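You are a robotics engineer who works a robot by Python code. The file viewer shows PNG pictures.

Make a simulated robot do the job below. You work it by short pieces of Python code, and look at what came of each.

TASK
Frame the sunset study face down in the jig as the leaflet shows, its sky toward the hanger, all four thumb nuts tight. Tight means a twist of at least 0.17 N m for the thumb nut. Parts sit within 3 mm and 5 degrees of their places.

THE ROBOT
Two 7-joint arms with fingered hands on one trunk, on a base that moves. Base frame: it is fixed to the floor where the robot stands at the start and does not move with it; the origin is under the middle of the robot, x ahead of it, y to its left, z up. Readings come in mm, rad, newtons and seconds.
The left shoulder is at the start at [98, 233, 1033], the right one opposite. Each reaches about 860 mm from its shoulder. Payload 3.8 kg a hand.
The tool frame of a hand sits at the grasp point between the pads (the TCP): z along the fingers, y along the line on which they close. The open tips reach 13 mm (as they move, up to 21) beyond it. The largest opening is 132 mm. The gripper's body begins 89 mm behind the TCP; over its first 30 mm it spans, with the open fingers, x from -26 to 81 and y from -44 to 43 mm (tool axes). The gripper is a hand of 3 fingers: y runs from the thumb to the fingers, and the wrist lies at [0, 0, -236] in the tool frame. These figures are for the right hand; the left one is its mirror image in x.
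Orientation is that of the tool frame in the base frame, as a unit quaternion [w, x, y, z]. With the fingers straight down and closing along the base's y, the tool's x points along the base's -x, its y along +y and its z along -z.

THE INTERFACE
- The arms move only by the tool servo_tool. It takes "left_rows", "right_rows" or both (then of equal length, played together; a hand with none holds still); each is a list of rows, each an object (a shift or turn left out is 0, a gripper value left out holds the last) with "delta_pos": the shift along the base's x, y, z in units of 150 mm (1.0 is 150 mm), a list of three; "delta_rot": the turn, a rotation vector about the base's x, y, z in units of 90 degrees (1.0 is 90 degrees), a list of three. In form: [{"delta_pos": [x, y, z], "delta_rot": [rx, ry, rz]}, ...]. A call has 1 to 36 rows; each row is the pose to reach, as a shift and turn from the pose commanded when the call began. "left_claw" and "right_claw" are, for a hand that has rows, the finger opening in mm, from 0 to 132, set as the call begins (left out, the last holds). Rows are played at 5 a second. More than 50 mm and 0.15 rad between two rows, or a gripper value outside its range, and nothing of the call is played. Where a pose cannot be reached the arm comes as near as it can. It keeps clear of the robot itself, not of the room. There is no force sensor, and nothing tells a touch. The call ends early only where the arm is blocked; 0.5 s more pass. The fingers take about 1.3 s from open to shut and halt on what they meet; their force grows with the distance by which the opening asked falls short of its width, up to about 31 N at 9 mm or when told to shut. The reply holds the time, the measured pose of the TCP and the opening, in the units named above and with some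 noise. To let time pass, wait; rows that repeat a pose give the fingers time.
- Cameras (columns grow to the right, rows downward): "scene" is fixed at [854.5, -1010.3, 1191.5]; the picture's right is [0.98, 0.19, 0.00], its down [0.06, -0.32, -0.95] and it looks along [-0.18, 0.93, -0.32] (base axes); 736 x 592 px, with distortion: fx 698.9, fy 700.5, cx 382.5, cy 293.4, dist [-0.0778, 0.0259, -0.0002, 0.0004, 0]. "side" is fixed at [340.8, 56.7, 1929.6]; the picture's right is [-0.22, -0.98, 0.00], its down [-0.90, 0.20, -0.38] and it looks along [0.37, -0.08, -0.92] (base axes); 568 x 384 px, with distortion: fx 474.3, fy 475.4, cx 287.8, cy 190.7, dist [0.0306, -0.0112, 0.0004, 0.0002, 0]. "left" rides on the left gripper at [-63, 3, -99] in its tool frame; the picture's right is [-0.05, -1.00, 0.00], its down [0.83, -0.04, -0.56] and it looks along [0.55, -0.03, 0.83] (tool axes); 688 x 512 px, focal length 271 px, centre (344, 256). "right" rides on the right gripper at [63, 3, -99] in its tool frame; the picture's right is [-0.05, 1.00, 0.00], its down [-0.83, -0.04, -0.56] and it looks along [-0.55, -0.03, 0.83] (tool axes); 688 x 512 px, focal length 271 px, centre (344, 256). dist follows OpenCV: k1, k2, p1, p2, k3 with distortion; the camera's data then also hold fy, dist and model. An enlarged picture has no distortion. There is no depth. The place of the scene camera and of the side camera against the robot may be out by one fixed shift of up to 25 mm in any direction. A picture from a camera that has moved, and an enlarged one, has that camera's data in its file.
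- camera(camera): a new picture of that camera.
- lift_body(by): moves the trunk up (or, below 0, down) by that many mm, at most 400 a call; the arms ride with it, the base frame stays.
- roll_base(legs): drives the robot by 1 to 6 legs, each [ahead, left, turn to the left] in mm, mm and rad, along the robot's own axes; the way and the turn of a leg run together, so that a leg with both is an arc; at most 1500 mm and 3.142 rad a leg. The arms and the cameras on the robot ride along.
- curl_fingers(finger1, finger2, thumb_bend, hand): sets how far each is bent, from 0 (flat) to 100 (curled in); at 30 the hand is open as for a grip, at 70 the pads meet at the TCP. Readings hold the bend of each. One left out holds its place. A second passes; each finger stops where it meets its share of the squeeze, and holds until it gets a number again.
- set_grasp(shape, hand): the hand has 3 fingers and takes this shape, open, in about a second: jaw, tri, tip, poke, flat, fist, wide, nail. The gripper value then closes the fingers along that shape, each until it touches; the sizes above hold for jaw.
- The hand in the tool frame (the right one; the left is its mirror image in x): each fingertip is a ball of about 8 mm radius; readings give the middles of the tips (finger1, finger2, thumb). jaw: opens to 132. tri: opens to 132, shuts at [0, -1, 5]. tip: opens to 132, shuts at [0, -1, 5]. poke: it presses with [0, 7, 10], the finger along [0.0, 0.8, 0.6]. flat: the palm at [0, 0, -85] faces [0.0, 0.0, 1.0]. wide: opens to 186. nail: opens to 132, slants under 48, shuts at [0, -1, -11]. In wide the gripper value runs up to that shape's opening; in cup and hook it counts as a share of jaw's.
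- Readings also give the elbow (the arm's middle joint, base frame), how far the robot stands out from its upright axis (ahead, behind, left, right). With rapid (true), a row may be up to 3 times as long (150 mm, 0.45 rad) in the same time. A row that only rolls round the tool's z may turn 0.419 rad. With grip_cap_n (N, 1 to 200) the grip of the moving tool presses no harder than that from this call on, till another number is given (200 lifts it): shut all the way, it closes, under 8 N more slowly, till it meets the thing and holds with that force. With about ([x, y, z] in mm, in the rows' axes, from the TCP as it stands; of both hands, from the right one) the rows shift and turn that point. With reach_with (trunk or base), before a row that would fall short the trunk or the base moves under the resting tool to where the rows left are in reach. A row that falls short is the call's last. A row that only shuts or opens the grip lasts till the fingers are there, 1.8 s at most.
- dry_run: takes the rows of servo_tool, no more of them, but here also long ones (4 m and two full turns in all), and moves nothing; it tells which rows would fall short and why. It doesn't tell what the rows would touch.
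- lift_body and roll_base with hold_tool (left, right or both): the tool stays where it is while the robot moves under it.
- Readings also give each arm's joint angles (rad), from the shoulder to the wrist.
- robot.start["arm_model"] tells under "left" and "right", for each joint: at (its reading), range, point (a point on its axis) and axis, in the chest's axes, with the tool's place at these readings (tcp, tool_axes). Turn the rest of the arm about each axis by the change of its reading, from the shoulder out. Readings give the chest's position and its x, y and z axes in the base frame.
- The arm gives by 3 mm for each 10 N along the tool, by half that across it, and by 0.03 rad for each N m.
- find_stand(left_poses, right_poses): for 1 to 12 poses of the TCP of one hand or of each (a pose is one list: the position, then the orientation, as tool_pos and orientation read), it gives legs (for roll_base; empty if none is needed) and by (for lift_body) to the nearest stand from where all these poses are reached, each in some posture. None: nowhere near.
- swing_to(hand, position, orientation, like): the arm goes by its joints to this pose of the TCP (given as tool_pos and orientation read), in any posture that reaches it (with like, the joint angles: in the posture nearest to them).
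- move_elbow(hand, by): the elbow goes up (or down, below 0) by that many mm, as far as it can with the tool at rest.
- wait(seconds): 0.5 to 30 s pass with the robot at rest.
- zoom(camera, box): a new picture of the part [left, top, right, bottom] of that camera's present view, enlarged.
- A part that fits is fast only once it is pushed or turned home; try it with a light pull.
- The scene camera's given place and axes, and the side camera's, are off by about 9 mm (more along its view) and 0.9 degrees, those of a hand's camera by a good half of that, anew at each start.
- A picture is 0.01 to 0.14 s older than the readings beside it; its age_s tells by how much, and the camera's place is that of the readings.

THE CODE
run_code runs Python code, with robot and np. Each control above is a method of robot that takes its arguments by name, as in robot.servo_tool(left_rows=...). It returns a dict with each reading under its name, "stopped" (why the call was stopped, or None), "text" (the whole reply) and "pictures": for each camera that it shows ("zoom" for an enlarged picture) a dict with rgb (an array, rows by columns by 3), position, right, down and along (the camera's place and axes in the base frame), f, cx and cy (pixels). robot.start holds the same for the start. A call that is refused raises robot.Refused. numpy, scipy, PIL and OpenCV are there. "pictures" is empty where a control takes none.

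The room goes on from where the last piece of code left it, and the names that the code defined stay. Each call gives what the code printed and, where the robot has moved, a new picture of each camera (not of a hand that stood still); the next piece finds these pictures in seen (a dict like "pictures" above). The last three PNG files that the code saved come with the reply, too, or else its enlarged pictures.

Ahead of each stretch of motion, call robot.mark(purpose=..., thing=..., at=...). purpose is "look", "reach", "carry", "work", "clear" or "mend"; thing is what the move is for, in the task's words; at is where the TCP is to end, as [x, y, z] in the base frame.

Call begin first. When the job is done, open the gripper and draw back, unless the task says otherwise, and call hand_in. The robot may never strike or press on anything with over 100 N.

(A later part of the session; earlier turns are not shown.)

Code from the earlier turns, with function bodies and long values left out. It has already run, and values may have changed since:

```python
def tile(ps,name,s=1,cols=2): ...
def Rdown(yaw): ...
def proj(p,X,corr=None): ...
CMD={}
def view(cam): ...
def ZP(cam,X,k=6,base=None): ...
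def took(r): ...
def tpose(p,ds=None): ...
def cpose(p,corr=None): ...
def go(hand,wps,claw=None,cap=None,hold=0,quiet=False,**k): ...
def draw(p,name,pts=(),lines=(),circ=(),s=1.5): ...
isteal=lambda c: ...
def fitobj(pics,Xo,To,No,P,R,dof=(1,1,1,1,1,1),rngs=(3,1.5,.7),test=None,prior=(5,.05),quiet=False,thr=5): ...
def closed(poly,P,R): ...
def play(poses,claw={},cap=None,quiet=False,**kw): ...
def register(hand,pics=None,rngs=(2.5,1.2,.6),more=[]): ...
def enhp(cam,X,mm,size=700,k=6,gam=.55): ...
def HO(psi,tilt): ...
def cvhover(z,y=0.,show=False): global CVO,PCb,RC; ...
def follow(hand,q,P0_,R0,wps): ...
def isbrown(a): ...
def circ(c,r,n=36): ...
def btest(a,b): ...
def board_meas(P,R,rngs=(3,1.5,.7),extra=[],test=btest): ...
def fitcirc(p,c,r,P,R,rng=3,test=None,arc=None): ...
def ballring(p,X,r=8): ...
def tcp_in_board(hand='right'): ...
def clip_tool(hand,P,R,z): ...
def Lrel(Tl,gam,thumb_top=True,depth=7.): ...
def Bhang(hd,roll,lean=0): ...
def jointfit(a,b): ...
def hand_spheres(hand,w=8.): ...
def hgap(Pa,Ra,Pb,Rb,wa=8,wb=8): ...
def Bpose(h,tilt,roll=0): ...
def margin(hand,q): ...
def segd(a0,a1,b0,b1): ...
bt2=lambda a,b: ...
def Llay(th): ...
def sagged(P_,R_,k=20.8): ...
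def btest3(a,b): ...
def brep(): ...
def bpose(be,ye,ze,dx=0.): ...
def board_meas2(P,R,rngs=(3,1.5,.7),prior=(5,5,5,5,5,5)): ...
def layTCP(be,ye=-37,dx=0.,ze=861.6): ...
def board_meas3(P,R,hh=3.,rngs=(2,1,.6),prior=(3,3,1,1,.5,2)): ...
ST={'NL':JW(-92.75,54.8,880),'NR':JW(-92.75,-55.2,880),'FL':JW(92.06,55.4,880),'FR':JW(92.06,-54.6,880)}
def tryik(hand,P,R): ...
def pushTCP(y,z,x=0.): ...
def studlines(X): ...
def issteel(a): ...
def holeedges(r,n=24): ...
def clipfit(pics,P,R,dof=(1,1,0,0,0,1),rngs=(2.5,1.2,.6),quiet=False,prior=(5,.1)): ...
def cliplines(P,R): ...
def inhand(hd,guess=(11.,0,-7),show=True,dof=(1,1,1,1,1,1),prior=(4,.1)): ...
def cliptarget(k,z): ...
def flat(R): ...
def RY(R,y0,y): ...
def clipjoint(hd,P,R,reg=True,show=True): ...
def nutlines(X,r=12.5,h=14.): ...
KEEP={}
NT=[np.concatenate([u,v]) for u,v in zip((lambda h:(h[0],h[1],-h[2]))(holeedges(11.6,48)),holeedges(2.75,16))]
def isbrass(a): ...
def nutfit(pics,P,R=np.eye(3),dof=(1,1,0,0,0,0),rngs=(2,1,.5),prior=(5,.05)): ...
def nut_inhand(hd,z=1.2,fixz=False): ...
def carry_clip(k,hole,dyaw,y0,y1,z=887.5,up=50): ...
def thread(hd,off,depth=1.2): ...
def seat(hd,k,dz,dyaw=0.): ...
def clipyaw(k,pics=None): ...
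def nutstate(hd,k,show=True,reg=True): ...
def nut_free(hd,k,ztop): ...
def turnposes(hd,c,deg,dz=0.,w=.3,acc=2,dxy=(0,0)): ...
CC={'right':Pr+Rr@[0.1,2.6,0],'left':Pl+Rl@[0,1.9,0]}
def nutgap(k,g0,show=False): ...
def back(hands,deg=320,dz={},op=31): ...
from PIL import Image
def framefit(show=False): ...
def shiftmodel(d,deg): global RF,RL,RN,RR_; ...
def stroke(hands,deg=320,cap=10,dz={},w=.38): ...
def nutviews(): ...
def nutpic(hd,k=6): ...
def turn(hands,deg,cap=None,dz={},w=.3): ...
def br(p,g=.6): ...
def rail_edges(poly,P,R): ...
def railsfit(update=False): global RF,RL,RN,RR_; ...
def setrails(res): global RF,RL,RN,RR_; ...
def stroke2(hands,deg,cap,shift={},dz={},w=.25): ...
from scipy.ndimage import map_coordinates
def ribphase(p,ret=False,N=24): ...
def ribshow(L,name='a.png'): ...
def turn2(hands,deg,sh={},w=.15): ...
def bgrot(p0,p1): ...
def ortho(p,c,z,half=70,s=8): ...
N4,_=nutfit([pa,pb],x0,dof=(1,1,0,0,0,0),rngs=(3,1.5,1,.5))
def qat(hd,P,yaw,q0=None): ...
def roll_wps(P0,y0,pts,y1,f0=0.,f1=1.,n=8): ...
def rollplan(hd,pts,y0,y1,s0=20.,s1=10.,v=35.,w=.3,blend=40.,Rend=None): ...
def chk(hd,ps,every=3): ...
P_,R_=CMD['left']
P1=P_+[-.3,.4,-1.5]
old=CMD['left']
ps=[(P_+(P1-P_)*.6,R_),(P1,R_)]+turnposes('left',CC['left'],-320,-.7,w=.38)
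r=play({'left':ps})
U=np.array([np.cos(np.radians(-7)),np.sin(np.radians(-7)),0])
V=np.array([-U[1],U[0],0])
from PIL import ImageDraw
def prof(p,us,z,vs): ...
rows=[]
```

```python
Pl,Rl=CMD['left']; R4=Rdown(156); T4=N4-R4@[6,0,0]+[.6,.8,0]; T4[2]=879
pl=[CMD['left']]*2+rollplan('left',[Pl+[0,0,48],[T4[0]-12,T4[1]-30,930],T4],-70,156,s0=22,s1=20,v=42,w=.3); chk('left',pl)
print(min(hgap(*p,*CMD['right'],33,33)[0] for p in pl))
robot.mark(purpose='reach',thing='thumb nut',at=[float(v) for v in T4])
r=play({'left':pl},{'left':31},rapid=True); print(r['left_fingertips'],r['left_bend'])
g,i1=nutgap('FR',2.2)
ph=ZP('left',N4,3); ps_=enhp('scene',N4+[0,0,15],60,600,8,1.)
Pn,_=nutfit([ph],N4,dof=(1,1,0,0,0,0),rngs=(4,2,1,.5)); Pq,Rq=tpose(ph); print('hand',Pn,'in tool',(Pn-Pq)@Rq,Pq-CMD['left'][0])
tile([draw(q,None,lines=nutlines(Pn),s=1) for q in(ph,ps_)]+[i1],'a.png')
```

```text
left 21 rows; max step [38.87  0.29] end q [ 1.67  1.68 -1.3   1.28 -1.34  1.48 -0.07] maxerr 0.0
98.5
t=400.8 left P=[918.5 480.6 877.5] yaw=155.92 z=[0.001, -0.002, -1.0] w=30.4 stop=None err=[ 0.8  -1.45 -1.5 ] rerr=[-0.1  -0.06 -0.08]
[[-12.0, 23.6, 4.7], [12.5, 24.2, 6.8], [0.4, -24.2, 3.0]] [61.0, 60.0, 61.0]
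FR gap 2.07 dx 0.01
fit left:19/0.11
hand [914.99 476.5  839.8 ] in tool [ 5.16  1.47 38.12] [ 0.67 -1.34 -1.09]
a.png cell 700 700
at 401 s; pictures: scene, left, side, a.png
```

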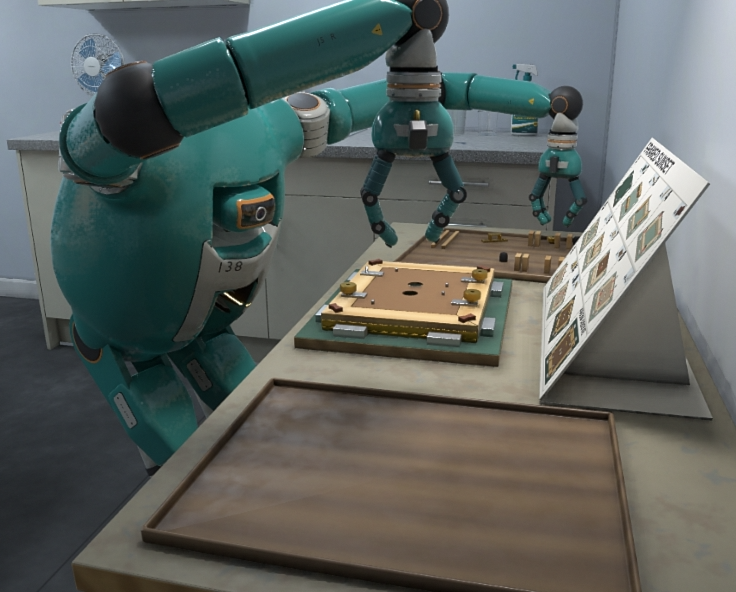

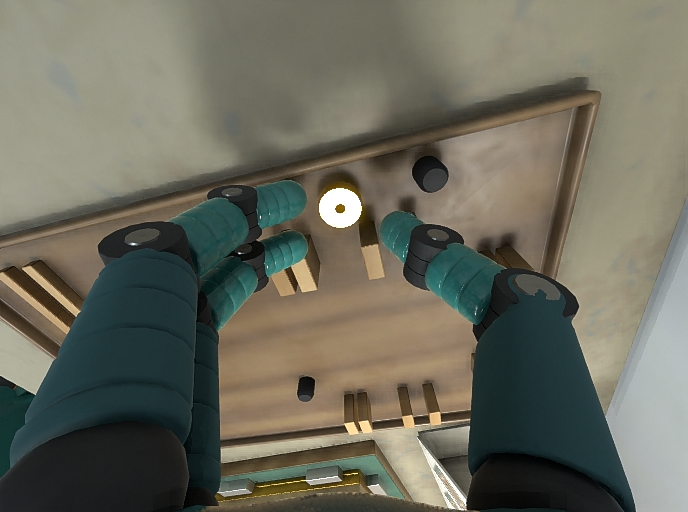

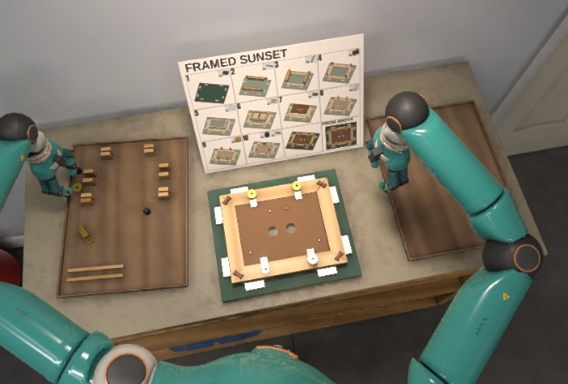

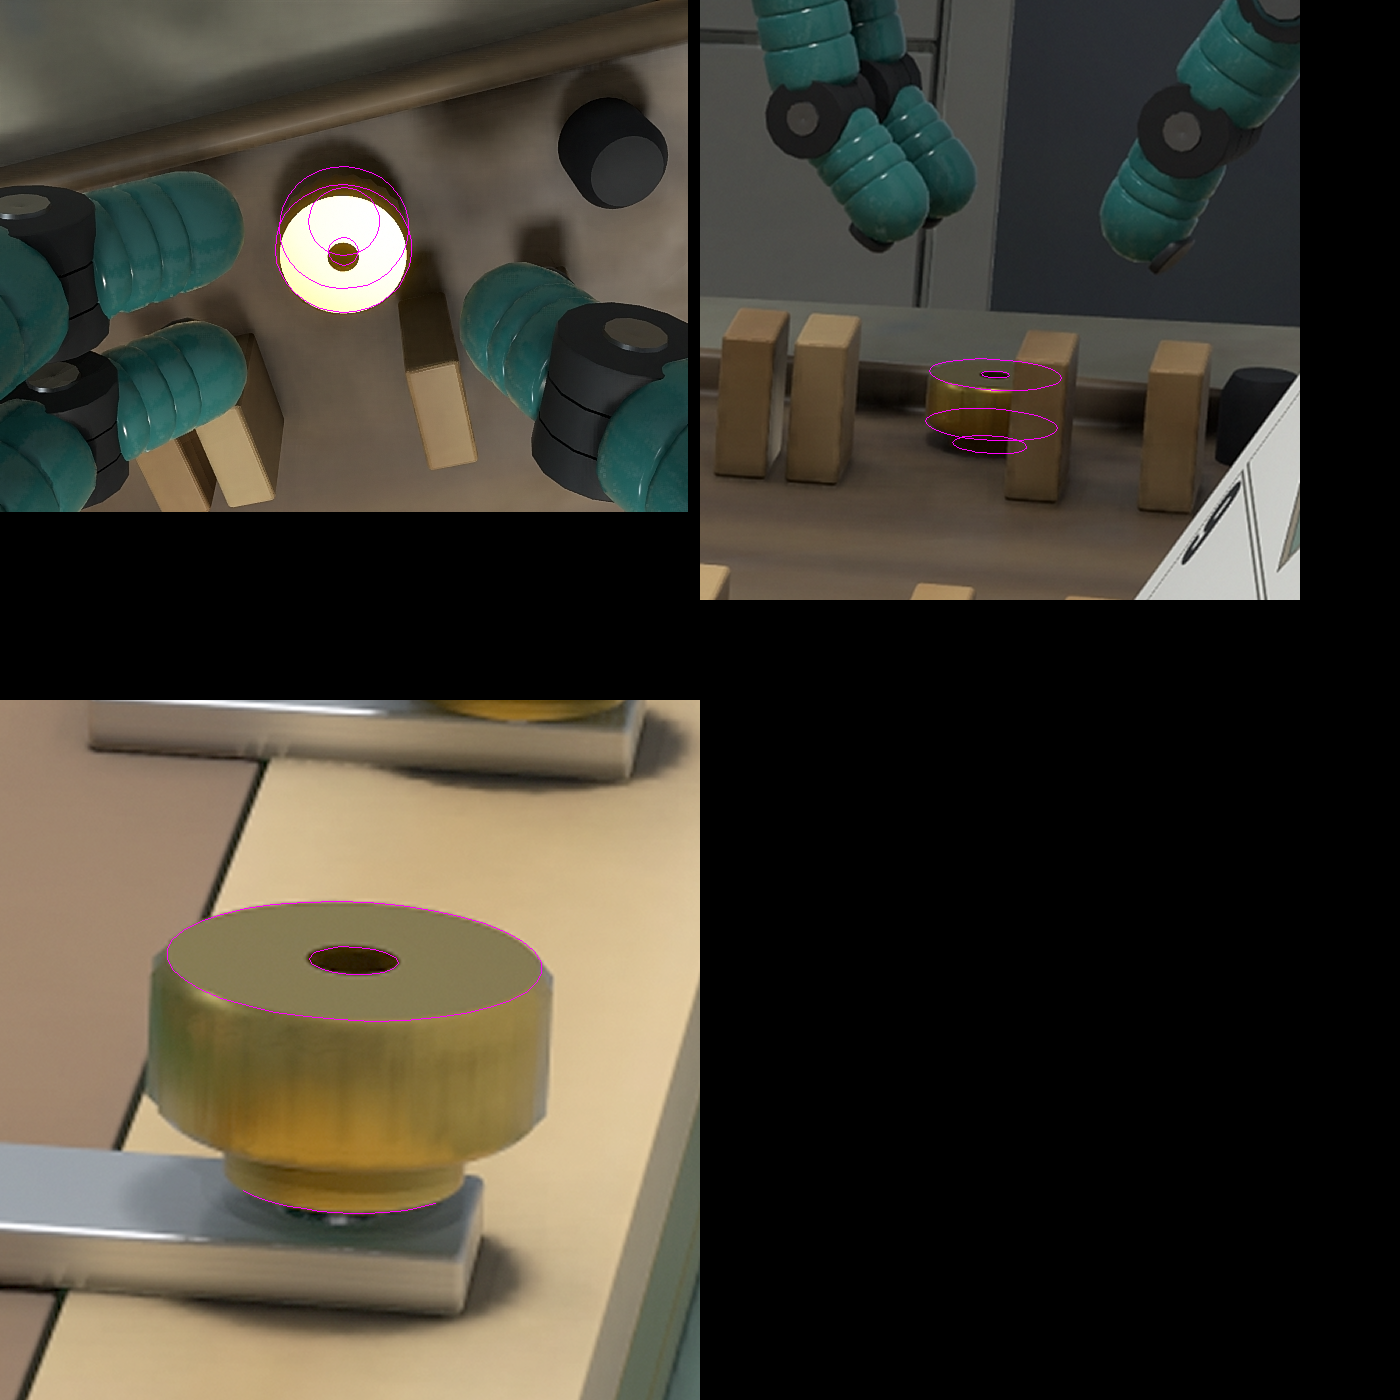

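```python
bt=lambda a,b:a.sum()>b.sum()+60 and not isteal(b)
ph=ZP('left',N4,5)
Pn,_=fitobj([ph],*NT,N4,np.eye(3),dof=(1,1,0,0,0,0),rngs=(3,1.5,.7,.4),test=bt,thr=4); Pq,Rq=tpose(ph); print('hand',Pn,'in tool',(Pn-Pq)@Rq)
Pn3,_=fitobj([ph],*NT,Pn,np.eye(3),dof=(1,1,1,0,0,0),rngs=(1,.5),test=bt,thr=4); print(Pn3,(Pn3-Pq)@Rq)
KEEP['b2']=[ZP('left',[965.4,474.3,838],5),enhp('scene',[965.4,474.3,835],30,600,10,1.)]
KEEP['hang3']=[enhp('scene',[790,465,835],40,700,10,1.),enhp('side',[790,465,835],40,700,6,1.)]
robot.mark(purpose='reach',thing='thumb nut',at=[float(CMD['left'][0][0]),float(CMD['left'][0][1]),842.])
r=took(robot.curl_fingers(finger1=30,hand='left')); print(r['text'])
tile([draw(ph,None,lines=nutlines(Pn),s=1),view('left'),enhp('scene',N4+[0,0,35],90,600,6,.7)],'a.png')
```

```text
fit left:64/0.04
hand [914.54 475.47 839.8 ] in tool [ 6.28  1.46 38.12]
fit left:64/0.01
[914.63 475.68 840.33] [ 6.05  1.47 37.59]
t: 402.1
left_tool_pos: [917.4, 479.5, 875.7]
left_orientation: [0.002, -0.543, 0.84, -0.001]
left_grip_width: 58.2
left_shape: fingers
left_bend: [45.0, 60.0, 61.0]
left_fingertips: [[-12.5, 47.2, 8.0], [12.5, 24.2, 6.8], [0.4, -24.2, 3.0]]
left_joint angles: [1.674, 1.681, -1.299, 1.293, -1.344, 1.478, -0.063]
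left_elbow: [626.9, 557.5, 1133.6]
right_tool_pos: [717.9, -229.3, 1009.5]
right_orientation: [0.0, 0.798, -0.602, -0.002]
right_grip_width: 33.4
right_shape: tri
right_bend: [60.0, 60.0, 60.0]
right_fingertips: [[11.4, 25.1, 5.4], [-12.0, 25.1, 5.4], [0.0, -25.5, 4.5]]
right_joint angles: [2.072, 1.049, -1.1, 1.438, 1.735, -1.874, -2.862]
right_elbow: [463.8, -354.1, 1153.8]
trunk travel left (down, up): [-378.0, 104.0]
robot x, y, heading: [248.3, 129.9, -0.341]
stands out: [624.0, 280.0, 641.0, 457.0]
chest position: [288.1, 118.0, 1074.2]
chest axes: [[0.8407, -0.3009, -0.4503], [0.337, 0.9415, 0.0], [0.4239, -0.1517, 0.8929]]
a.png cell 688 600
at 402 s; pictures: scene, left, side, a.png
```

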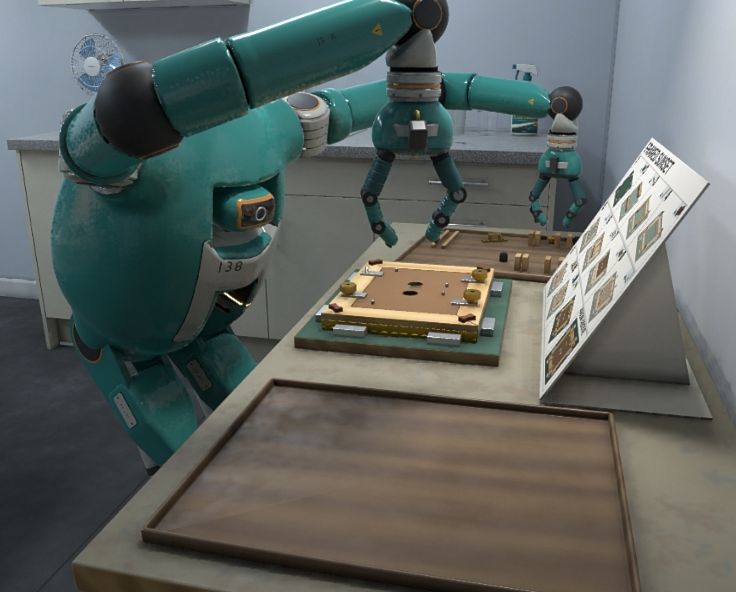

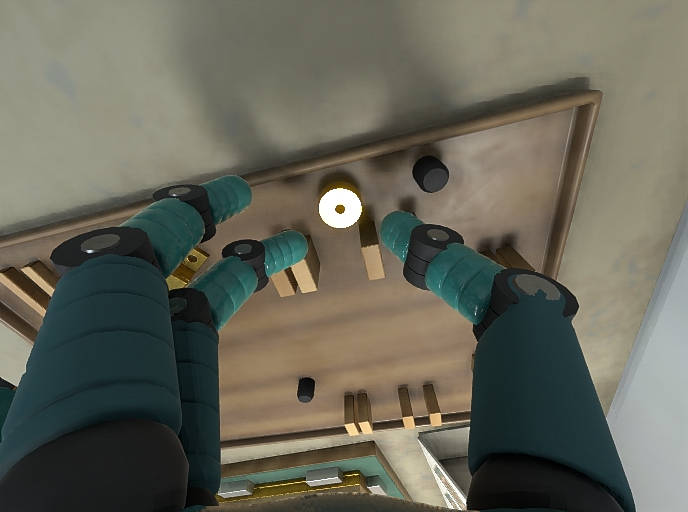

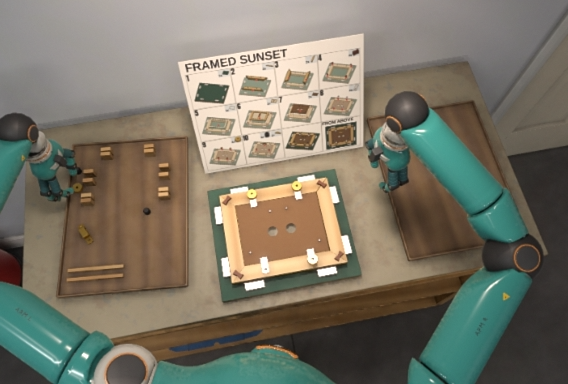

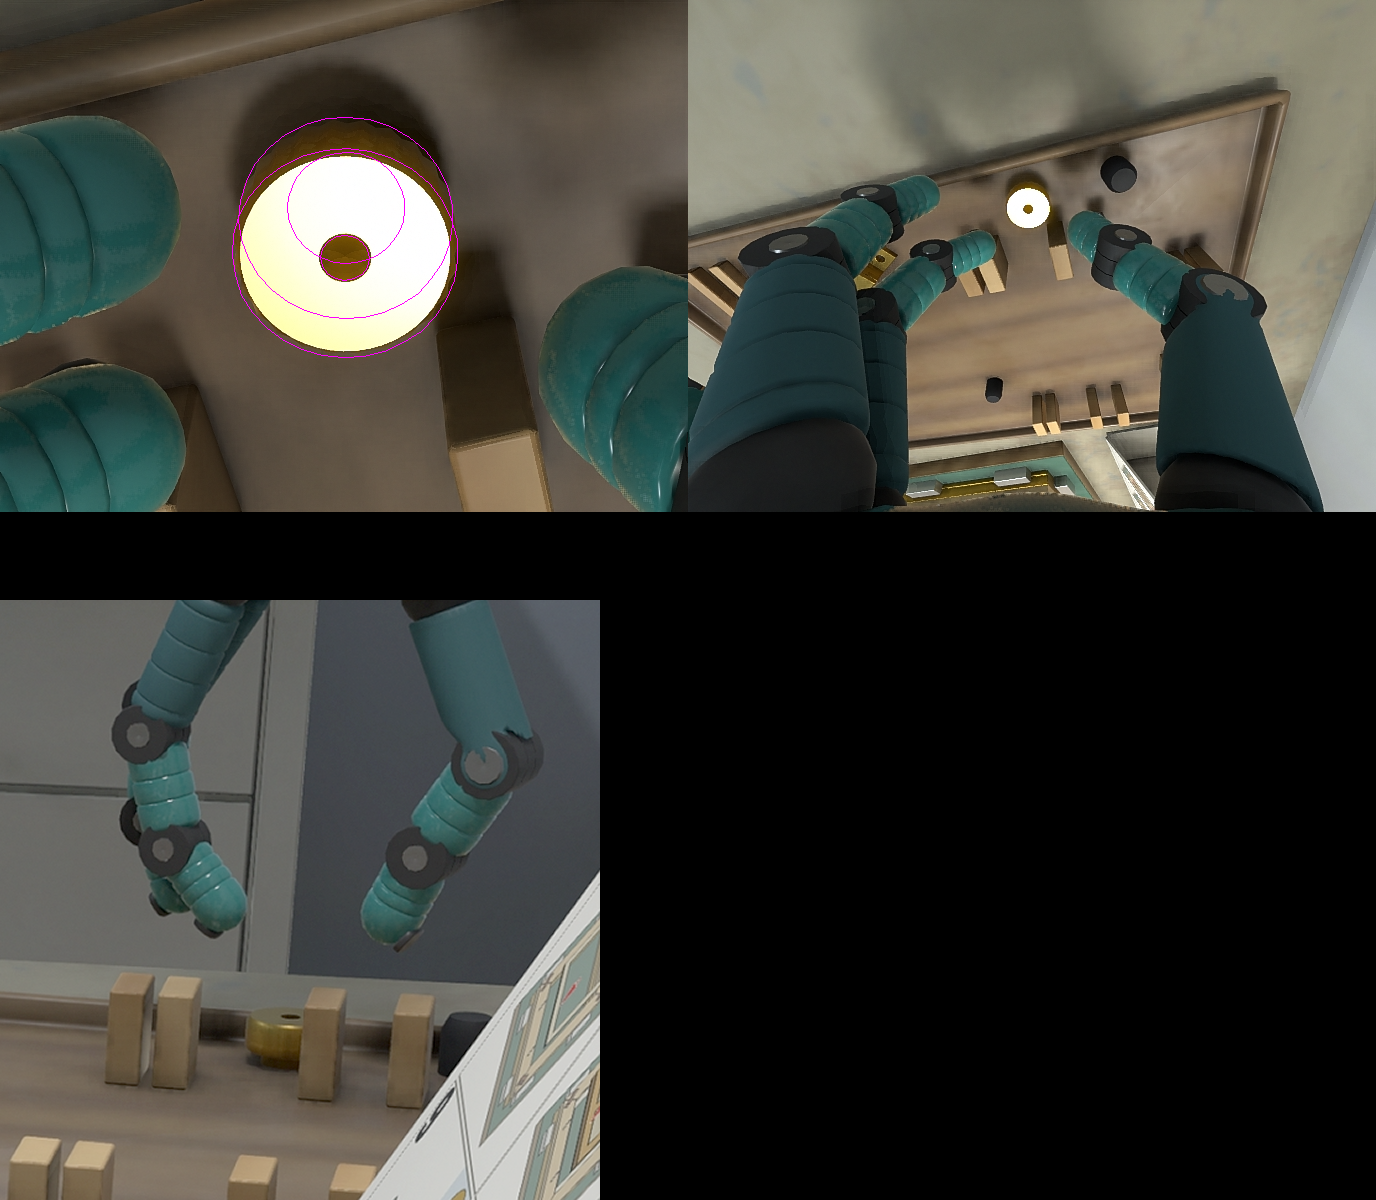

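```python
r=robot.camera(camera='left'); print(r['text']); print([k for k in r.keys()])
```

```text
taken
['stopped', 'text', 'taken', 'pictures']
at 402 s; pictures: none, as the robot has not moved
```

```python
Pl,Rl=CMD['left']; G=Pl+Rl@[0,1.3,0]; G[2]=860
r=go('left',[(G,Rl)],v=8); print(r['left_fingertips'],r['left_bend'])
ph=ZP('left',N4,4)
Pn,_=fitobj([ph],*NT,N4,np.eye(3),dof=(1,1,1,0,0,0),rngs=(3,1.5,.7,.4),test=bt,thr=4); Pq,Rq=tpose(ph); print('hand',Pn,'in tool',(Pn-Pq)@Rq)
tile([draw(ph,None,lines=nutlines(Pn),s=1),enhp('scene',N4+[0,0,20],60,600,6,.7)],'a.png')
```

```text
t=403.6 left P=[915.4 480.9 859.6] yaw=155.76 z=[0.002, 0.001, -1.0] w=75.4 stop=None err=[-1.11 -1.68 -0.4 ] rerr=[ 0.06 -0.1  -0.24]
[[-12.1, 64.9, 7.1], [12.5, 24.2, 6.8], [0.4, -24.2, 3.0]] [35.0, 60.0, 61.0]
fit left:64/0.01
hand [914.42 475.23 839.62] in tool [ 6.19 -1.48 19.66]
a.png cell 688 600
at 404 s; pictures: scene, left, side, a.png
```

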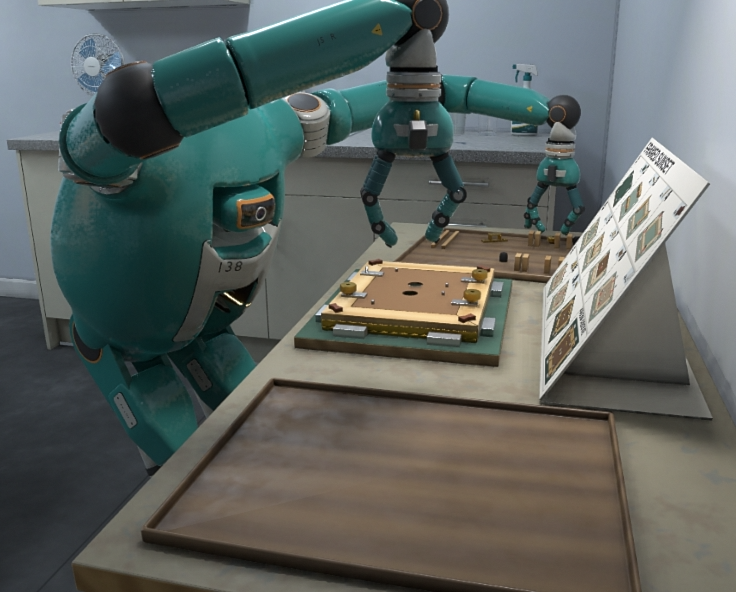

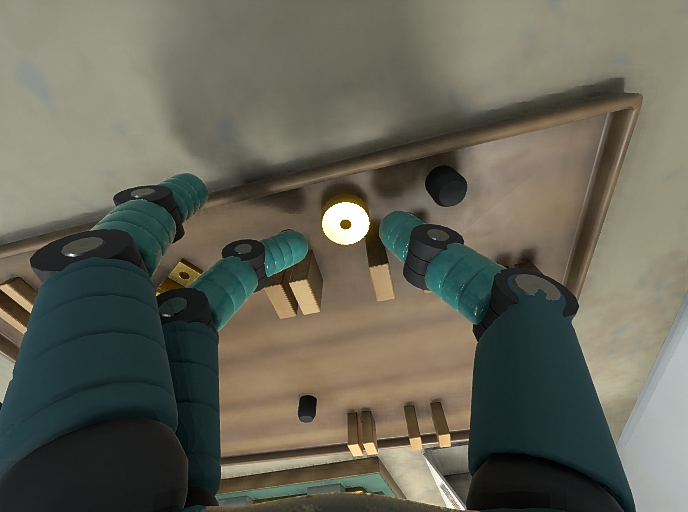

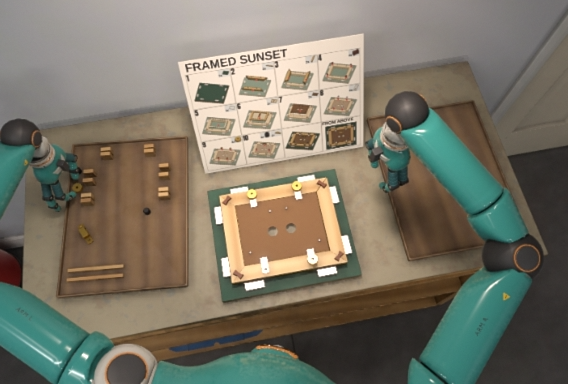

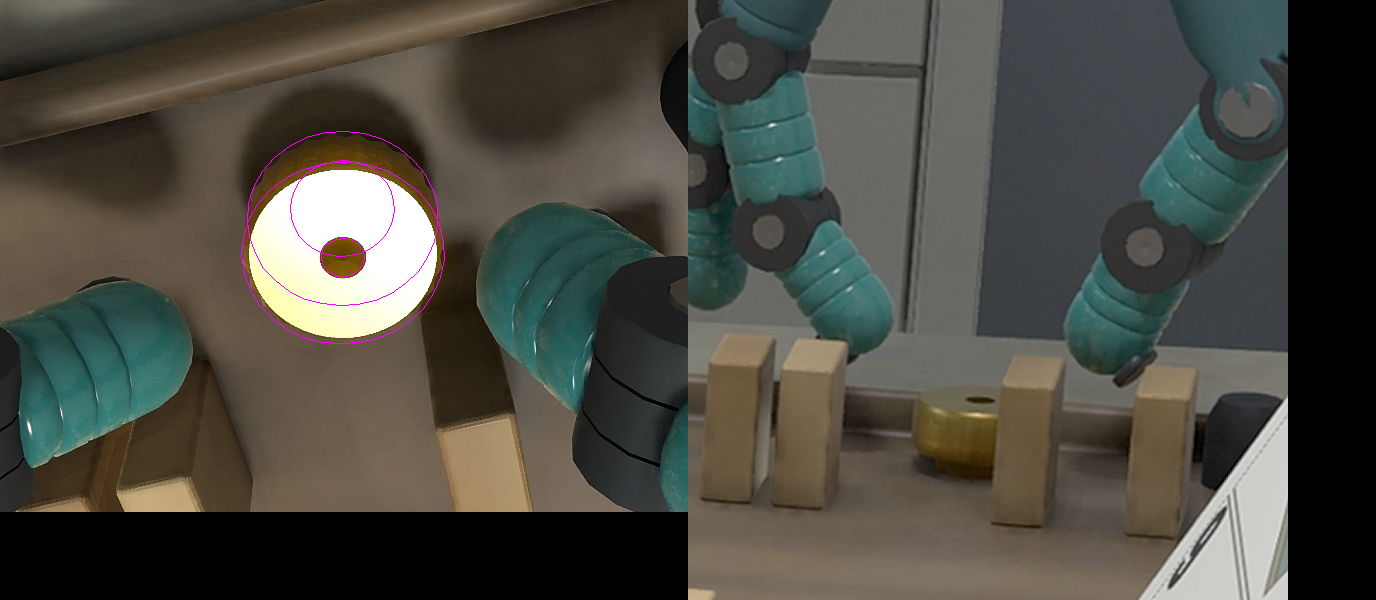

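```python
Pl,Rl=CMD['left']; G=Pl+Rl@[0,-.9,0]; G[2]=842.2
r=go('left',[(G,Rl)],v=7); print(r['left_fingertips'],r['left_bend'])
ph=ZP('left',N4,4)
Pn,_=fitobj([ph],*NT,N4,np.eye(3),dof=(1,1,1,0,0,0),rngs=(3,1.5,.7,.4),test=bt,thr=4); Pq,Rq=tpose(ph); print('hand',Pn,'in tool',(Pn-Pq)@Rq)
tile([draw(ph,None,lines=nutlines(Pn),s=1),enhp('scene',N4+[0,0,5],50,600,8,.7)],'a.png')
```

```text
t=404.9 left P=[916.8 480.2 841.9] yaw=155.76 z=[0.002, 0.001, -1.0] w=83.7 stop=None err=[-0.53 -2.01 -0.3 ] rerr=[ 0.06 -0.1  -0.24]
[[-12.3, 73.5, 5.1], [12.5, 24.2, 6.8], [0.4, -24.2, 3.0]] [30.0, 60.0, 61.0]
fit left:64/0.01
hand [913.35 475.16 839.66] in tool [6.6  0.65 1.83]
a.png cell 688 600
at 405 s; pictures: scene, left, side, a.png
```

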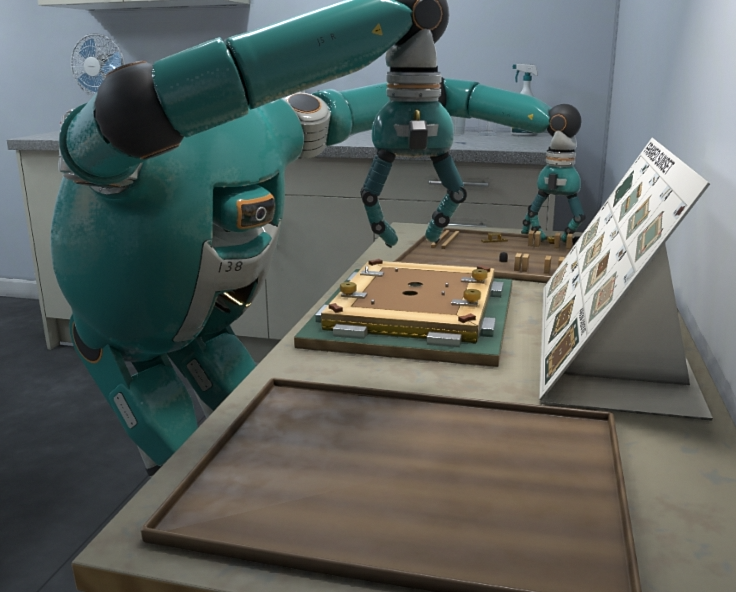

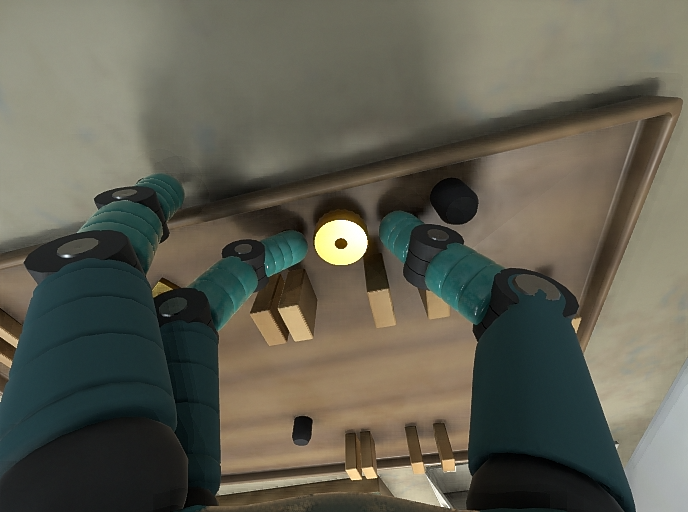

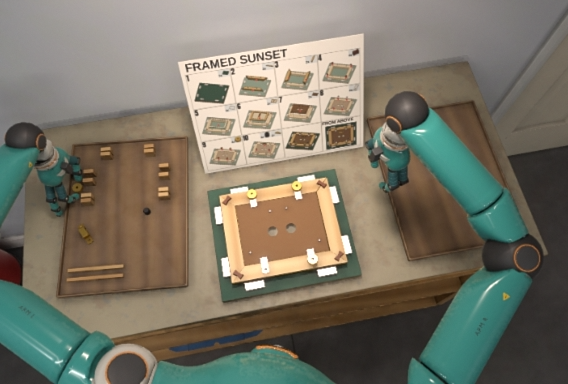

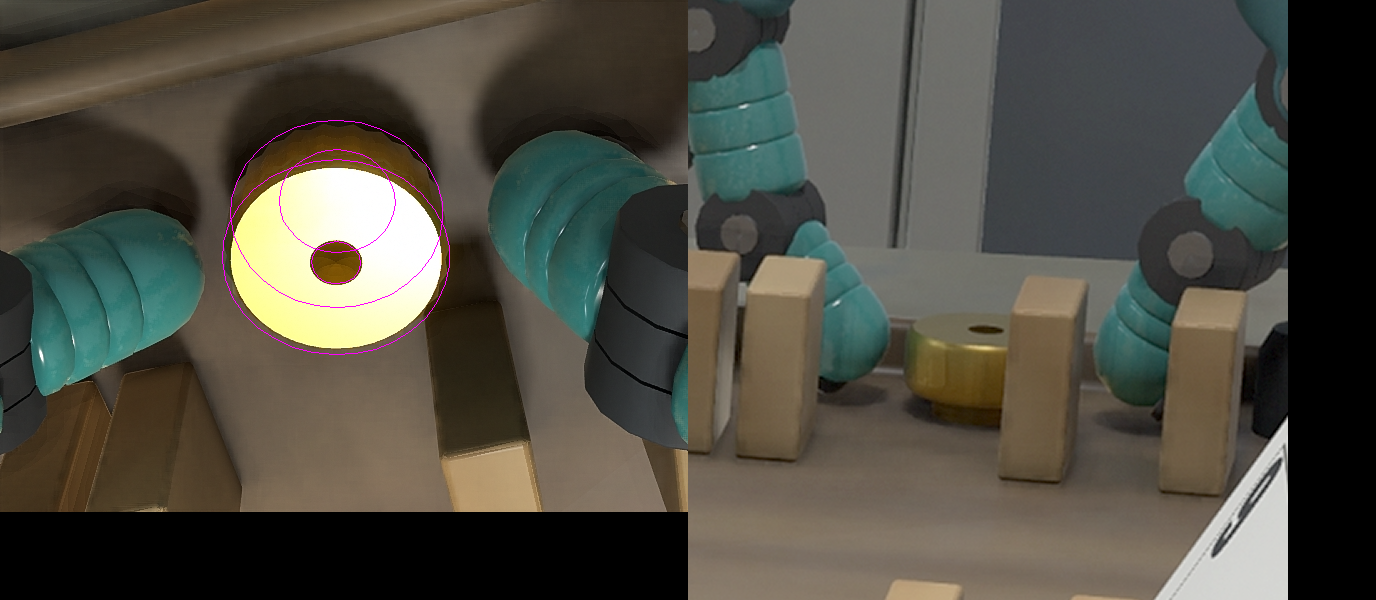

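```python
r=took(robot.curl_fingers(finger2=72,thumb_bend=72,hand='left')); print(r['text'][:420])
def nut2(z=1.8,x=6.3):
    p0=view('left'); Pq,Rq=tpose(p0); P0=Pq+Rq@[x,0,z]; R0=Rq@np.diag([1,-1,-1.]); p=ZP('left',P0,4,p0)
    t=lambda a,b:(isbrass(a) or a.sum()>600) and a.sum()>b.sum()+12 and not isteal(b)
    P_,R_=fitobj([p],*NT,P0,R0,dof=(1,1,1,1,1,0),rngs=(3,1.5,.7,.4),test=t,prior=(4,.08),thr=3)
    print('nut top in tool',(P_-Pq)@Rq,'tilt',np.degrees(R_[:,2]@Rq)[:2]); L=[closed(circ((0,0),11.6),P_,R_),closed(circ((0,0),2.75,16),P_,R_)]
    return P_,R_,draw(p,None,lines=L,s=1),(P_-Pq)@Rq
a=nut2(); tile([a[2],enhp('scene',N4+[0,0,5],50,600,8,.7)],'a.png')
```

```text
t: 406.1
left_tool_pos: [917.3, 480.7, 841.8]
left_orientation: [0.002, -0.543, 0.84, -0.001]
left_grip_width: 75.5
left_shape: fingers
left_bend: [30.0, 62.0, 68.0]
left_fingertips: [[-12.3, 73.5, 5.1], [11.6, 20.2, 7.1], [0.0, -16.3, 5.0]]
left_joint angles: [1.607, 1.663, -1.312, 1.299, -1.339, 1.395, -0.063]
left_elbow: [630.5, 556.7, 1122.7]
right_tool_pos: [717.8, -229.4, 1009.5]
right_orientation: [0.0, 0.798,
fit left:59/0.01
nut top in tool [6.78 2.08 2.68] tilt [-0.13  0.74]
a.png cell 688 600
at 406 s; pictures: scene, left, side, a.png
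```

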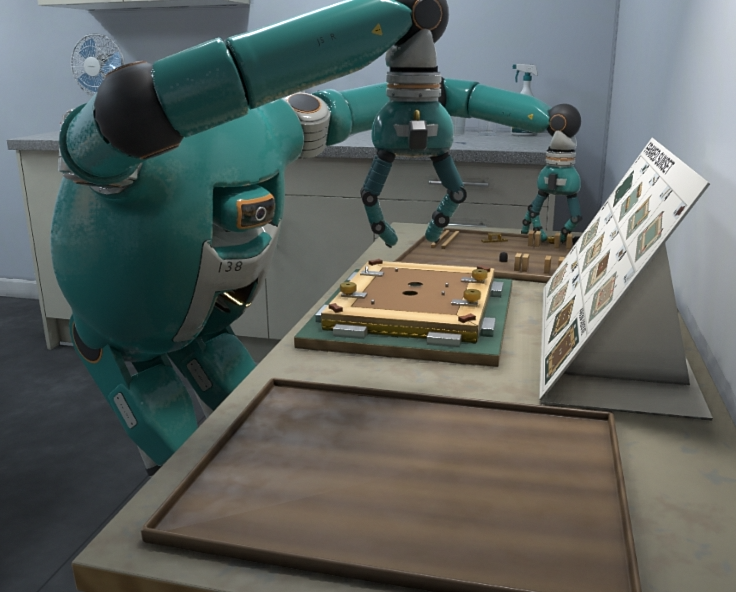

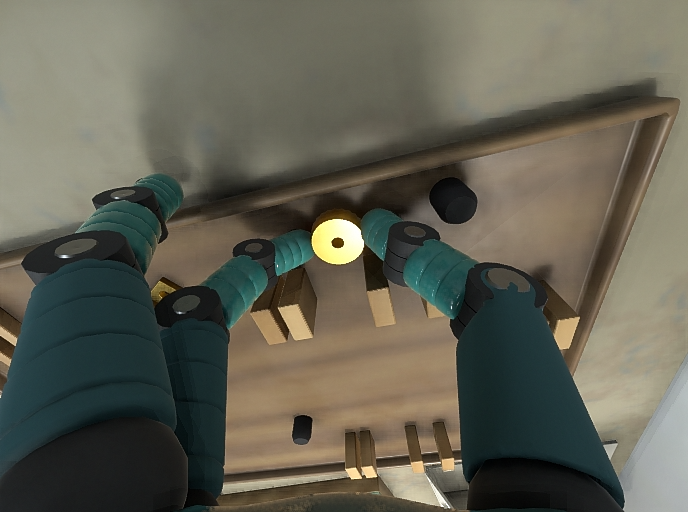

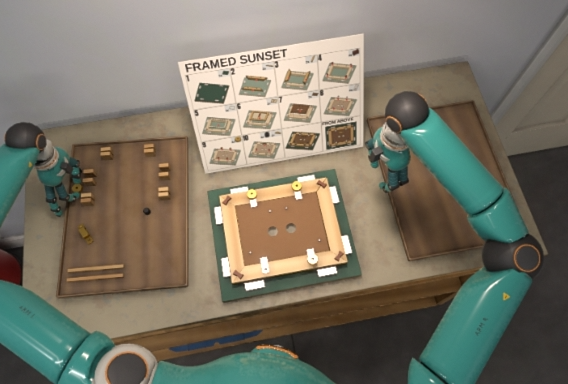

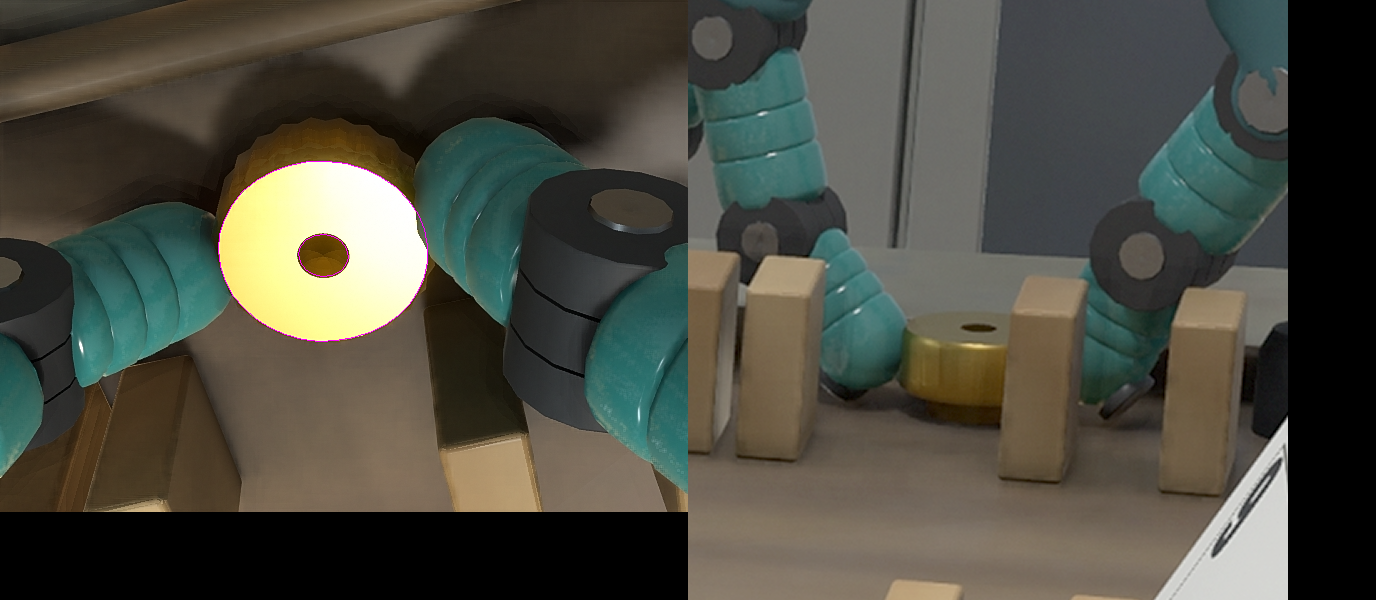

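```python
Pl,Rl=CMD['left']
R1=Rdown(212); T=ST['NL']+[0,0,19.5]-R1@[6.6,2.0,2.0]+[.5,.8,1.3]
robot.mark(purpose='carry',thing='thumb nut',at=[float(v) for v in T])
r=go('left',[(Pl+[0,0,12],Rl)],v=6); print(r['left_fingertips'],r['left_bend'])
a=nut2(2.6,6.7); tile([a[2],enhp('scene',N4+[0,0,5],50,600,8,.7)],'a.png')
```

```text
t=407.1 left P=[917.5 482.2 853.2] yaw=155.76 z=[0.002, 0.001, -1.0] w=75.5 stop=None err=[ 0.17 -0.01 -1.  ] rerr=[ 0.06 -0.1  -0.24]
[[-12.3, 73.5, 5.1], [11.6, 20.2, 7.1], [0.0, -16.3, 5.0]] [30.0, 62.0, 68.0]
fit left:59/0.01
nut top in tool [6.77 2.06 2.9 ] tilt [0.28 0.59]
a.png cell 688 600
at 407 s; pictures: scene, left, side, a.png
```

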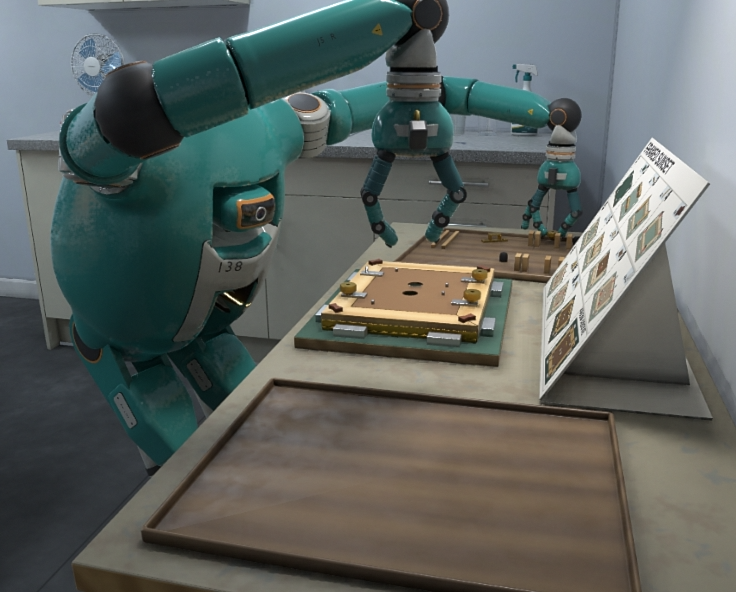

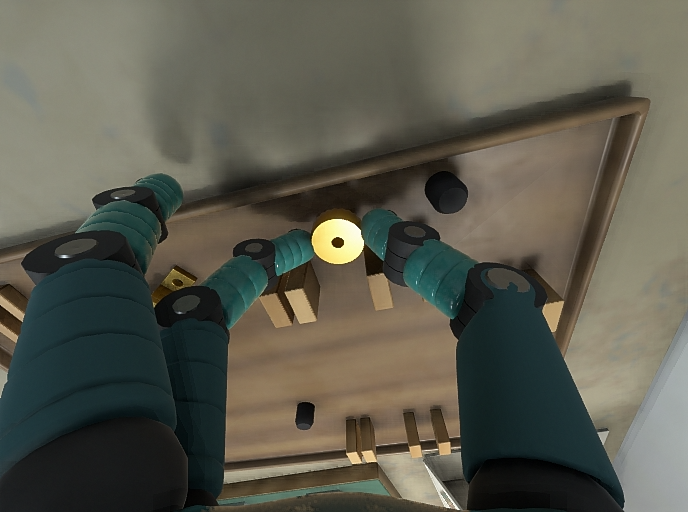

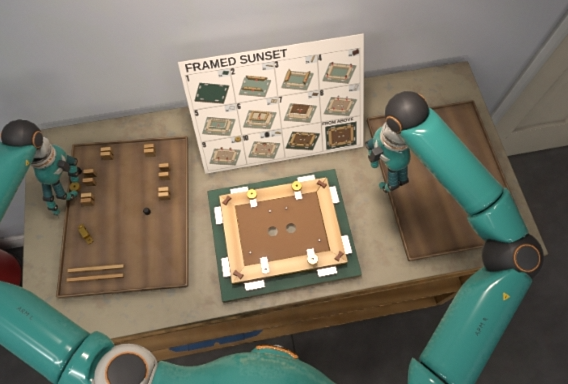

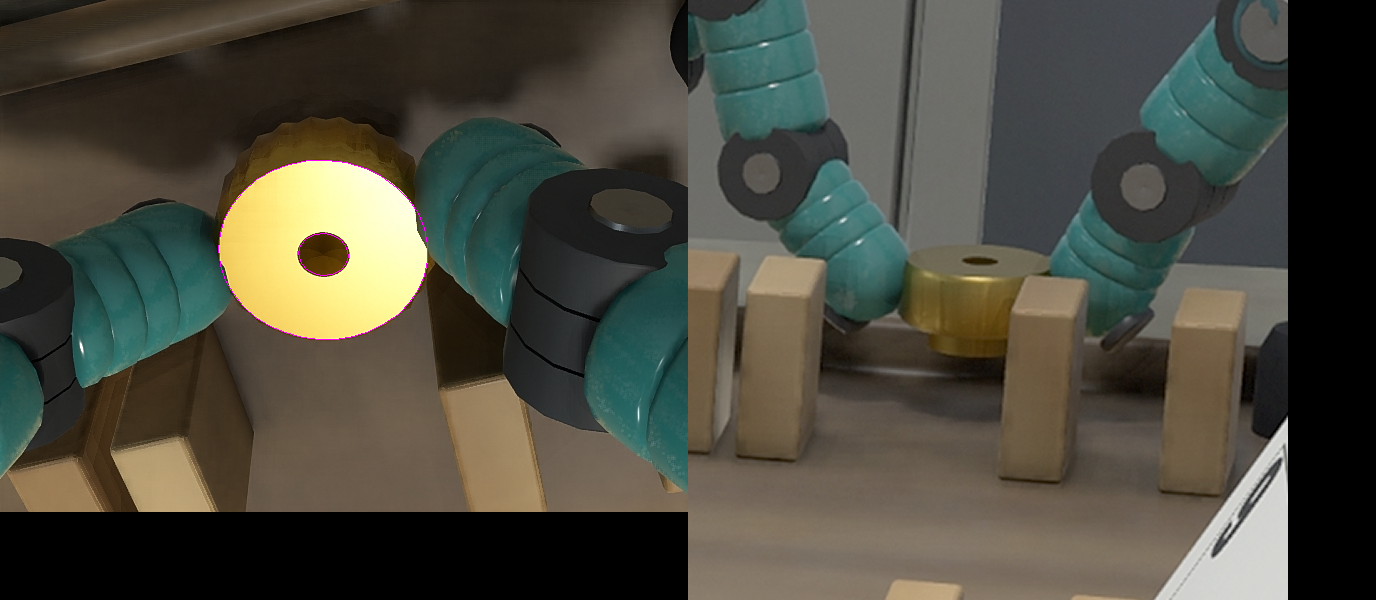

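```python
Pl,Rl=CMD['left']
res,_=railsfit(); setrails(res)
T=ST['NL']+[0,0,19.5]-R1@[6.7,2.05,2.3]+[.3,.8,1.3]
pl=rollplan('left',[Pl+[0,0,62],[T[0]+15,T[1]+25,935],T],156,212,s0=35,s1=30,v=40,w=.14); chk('left',pl)
Pr,Rr=CMD['right']; TR=ST['FR']-Rr@[0,2.9,0]; TR[2]=912
pr=rollplan('right',[[TR[0]-5,TR[1]-15,945],TR],196,196,v=20,w=.14); chk('right',pr); pr=[CMD['right']]*max(0,len(pl)-len(pr)-3)+pr
N=max(len(pl),len(pr)); print(min(hgap(*pl[min(i,len(pl)-1)],*pr[min(i,len(pr)-1)],130,33)[0] for i in range(N)))
robot.mark(purpose='carry',thing='thumb nut',at=[float(v) for v in T])
r=play({'left':pl,'right':pr}); print(r['left_fingertips'],r['left_bend'])
register('left'); a=nut2(2.8,6.7); Pq,Rq=tpose(view('left')); print('nut-stud',a[0]-ST['NL'],'tool-cmd',Pq-CMD['left'][0])
ps_=enhp('scene',ST['NL']+[0,0,3],24,650,16,.7); L=nutlines(a[0])+studlines(ST['NL']+[0,0,.8])
b=nut_free('right','FR',884.9)
tile([a[2],draw(ps_,None,lines=L,s=1)]+b[1],'a.png')
```

```text
fit side:103/0.09 side:100/0.05 scene:148/0.09 scene:147/0.05
N d [-0.  0.] jig [-92.22  -0.01] yaw -0.35
fit side:79/0.11 side:89/0.12 scene:157/0.08 scene:145/0.03
F d [0.37 0.03] jig [92.55  1.13] yaw -0.28
fit side:66/0.06 side:67/0.05 scene:96/0.02 scene:91/0.05 scene:65/0.03 scene:23/0.01
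R d [0.01 0.02] jig [  -0.8  -117.91] yaw 0.07
fit side:80/0.06 side:78/0.07 scene:49/0.03 scene:35/0.03 scene:85/0.02 scene:79/0.03
L d [0.   0.04] jig [  0.66 118.1 ] yaw 0.02
{'NL': array([601.73,  55.3 , 879.2 ]), 'NR': array([598.16, -54.64, 879.2 ]), 'FL': array([785.73,  51.45, 879.2 ]), 'FR': array([782.51, -58.5 , 879.2 ])}
left 17 rows; max step [39.61  0.09] end q [ 2.1   0.93 -1.29  2.23 -1.37  1.52  2.67] maxerr 0.0
right 12 rows; max step [19.48  0.  ] end q [ 2.06  0.59 -1.21  1.24  1.61 -1.7  -2.66] maxerr 0.0
133.1
t=410.9 left P=[598.7  61.6 902.1] yaw=-148.15 z=[-0.002, 0.001, -1.0] w=75.1 stop=None err=[-1.51 -1.27 -0.2 ] rerr=[ 0.06  0.1  -0.15]
t=410.9 right P=[783.9 -58.5 910. ] yaw=-164.06 z=[-0.003, 0.002, -1.0] w=33.4 stop=None err=[-1.39 -0.8  -2.  ] rerr=[ 0.14  0.18 -0.06]
[[-12.3, 73.5, 5.1], [11.6, 20.2, 7.1], [0.0, -16.3, 5.0]] [30.0, 62.0, 68.0]
fit left:17/0.06 left:145/0.07 left:83/0.05 left:158/0.10 left:35/0.01 left:25/0.11 left:72/0.14 left:2/0.13 x [ 0.32 -0.16  0.01  0.11 -0.1   0.11]
fit left:47/0.02
nut top in tool [7.24 1.96 3.17] tilt [0.42 0.53]
nut-stud [-0.32 -0.69 20.15] tool-cmd [-0.98 -1.08  0.24]
fit right:16/0.24 right:162/0.13 right:121/0.10 right:137/0.11 right:37/0.09 right:34/0.05 right:31/0.10 right:34/0.04 right:11/0.22 x [ 1.87  0.49  0.29 -0.11 -0.13  0.02]
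fit right:32/0.10 scene:30/0.06
FR nut off [-0.56 -0.4 ] top 885.11 gap 2.26 in tool [-0.2   3.98 25.35] tool-cmd [ 0.59 -0.3  -1.55]
a.png cell 688 650
at 411 s; pictures: scene, right, left, side, a.png
```

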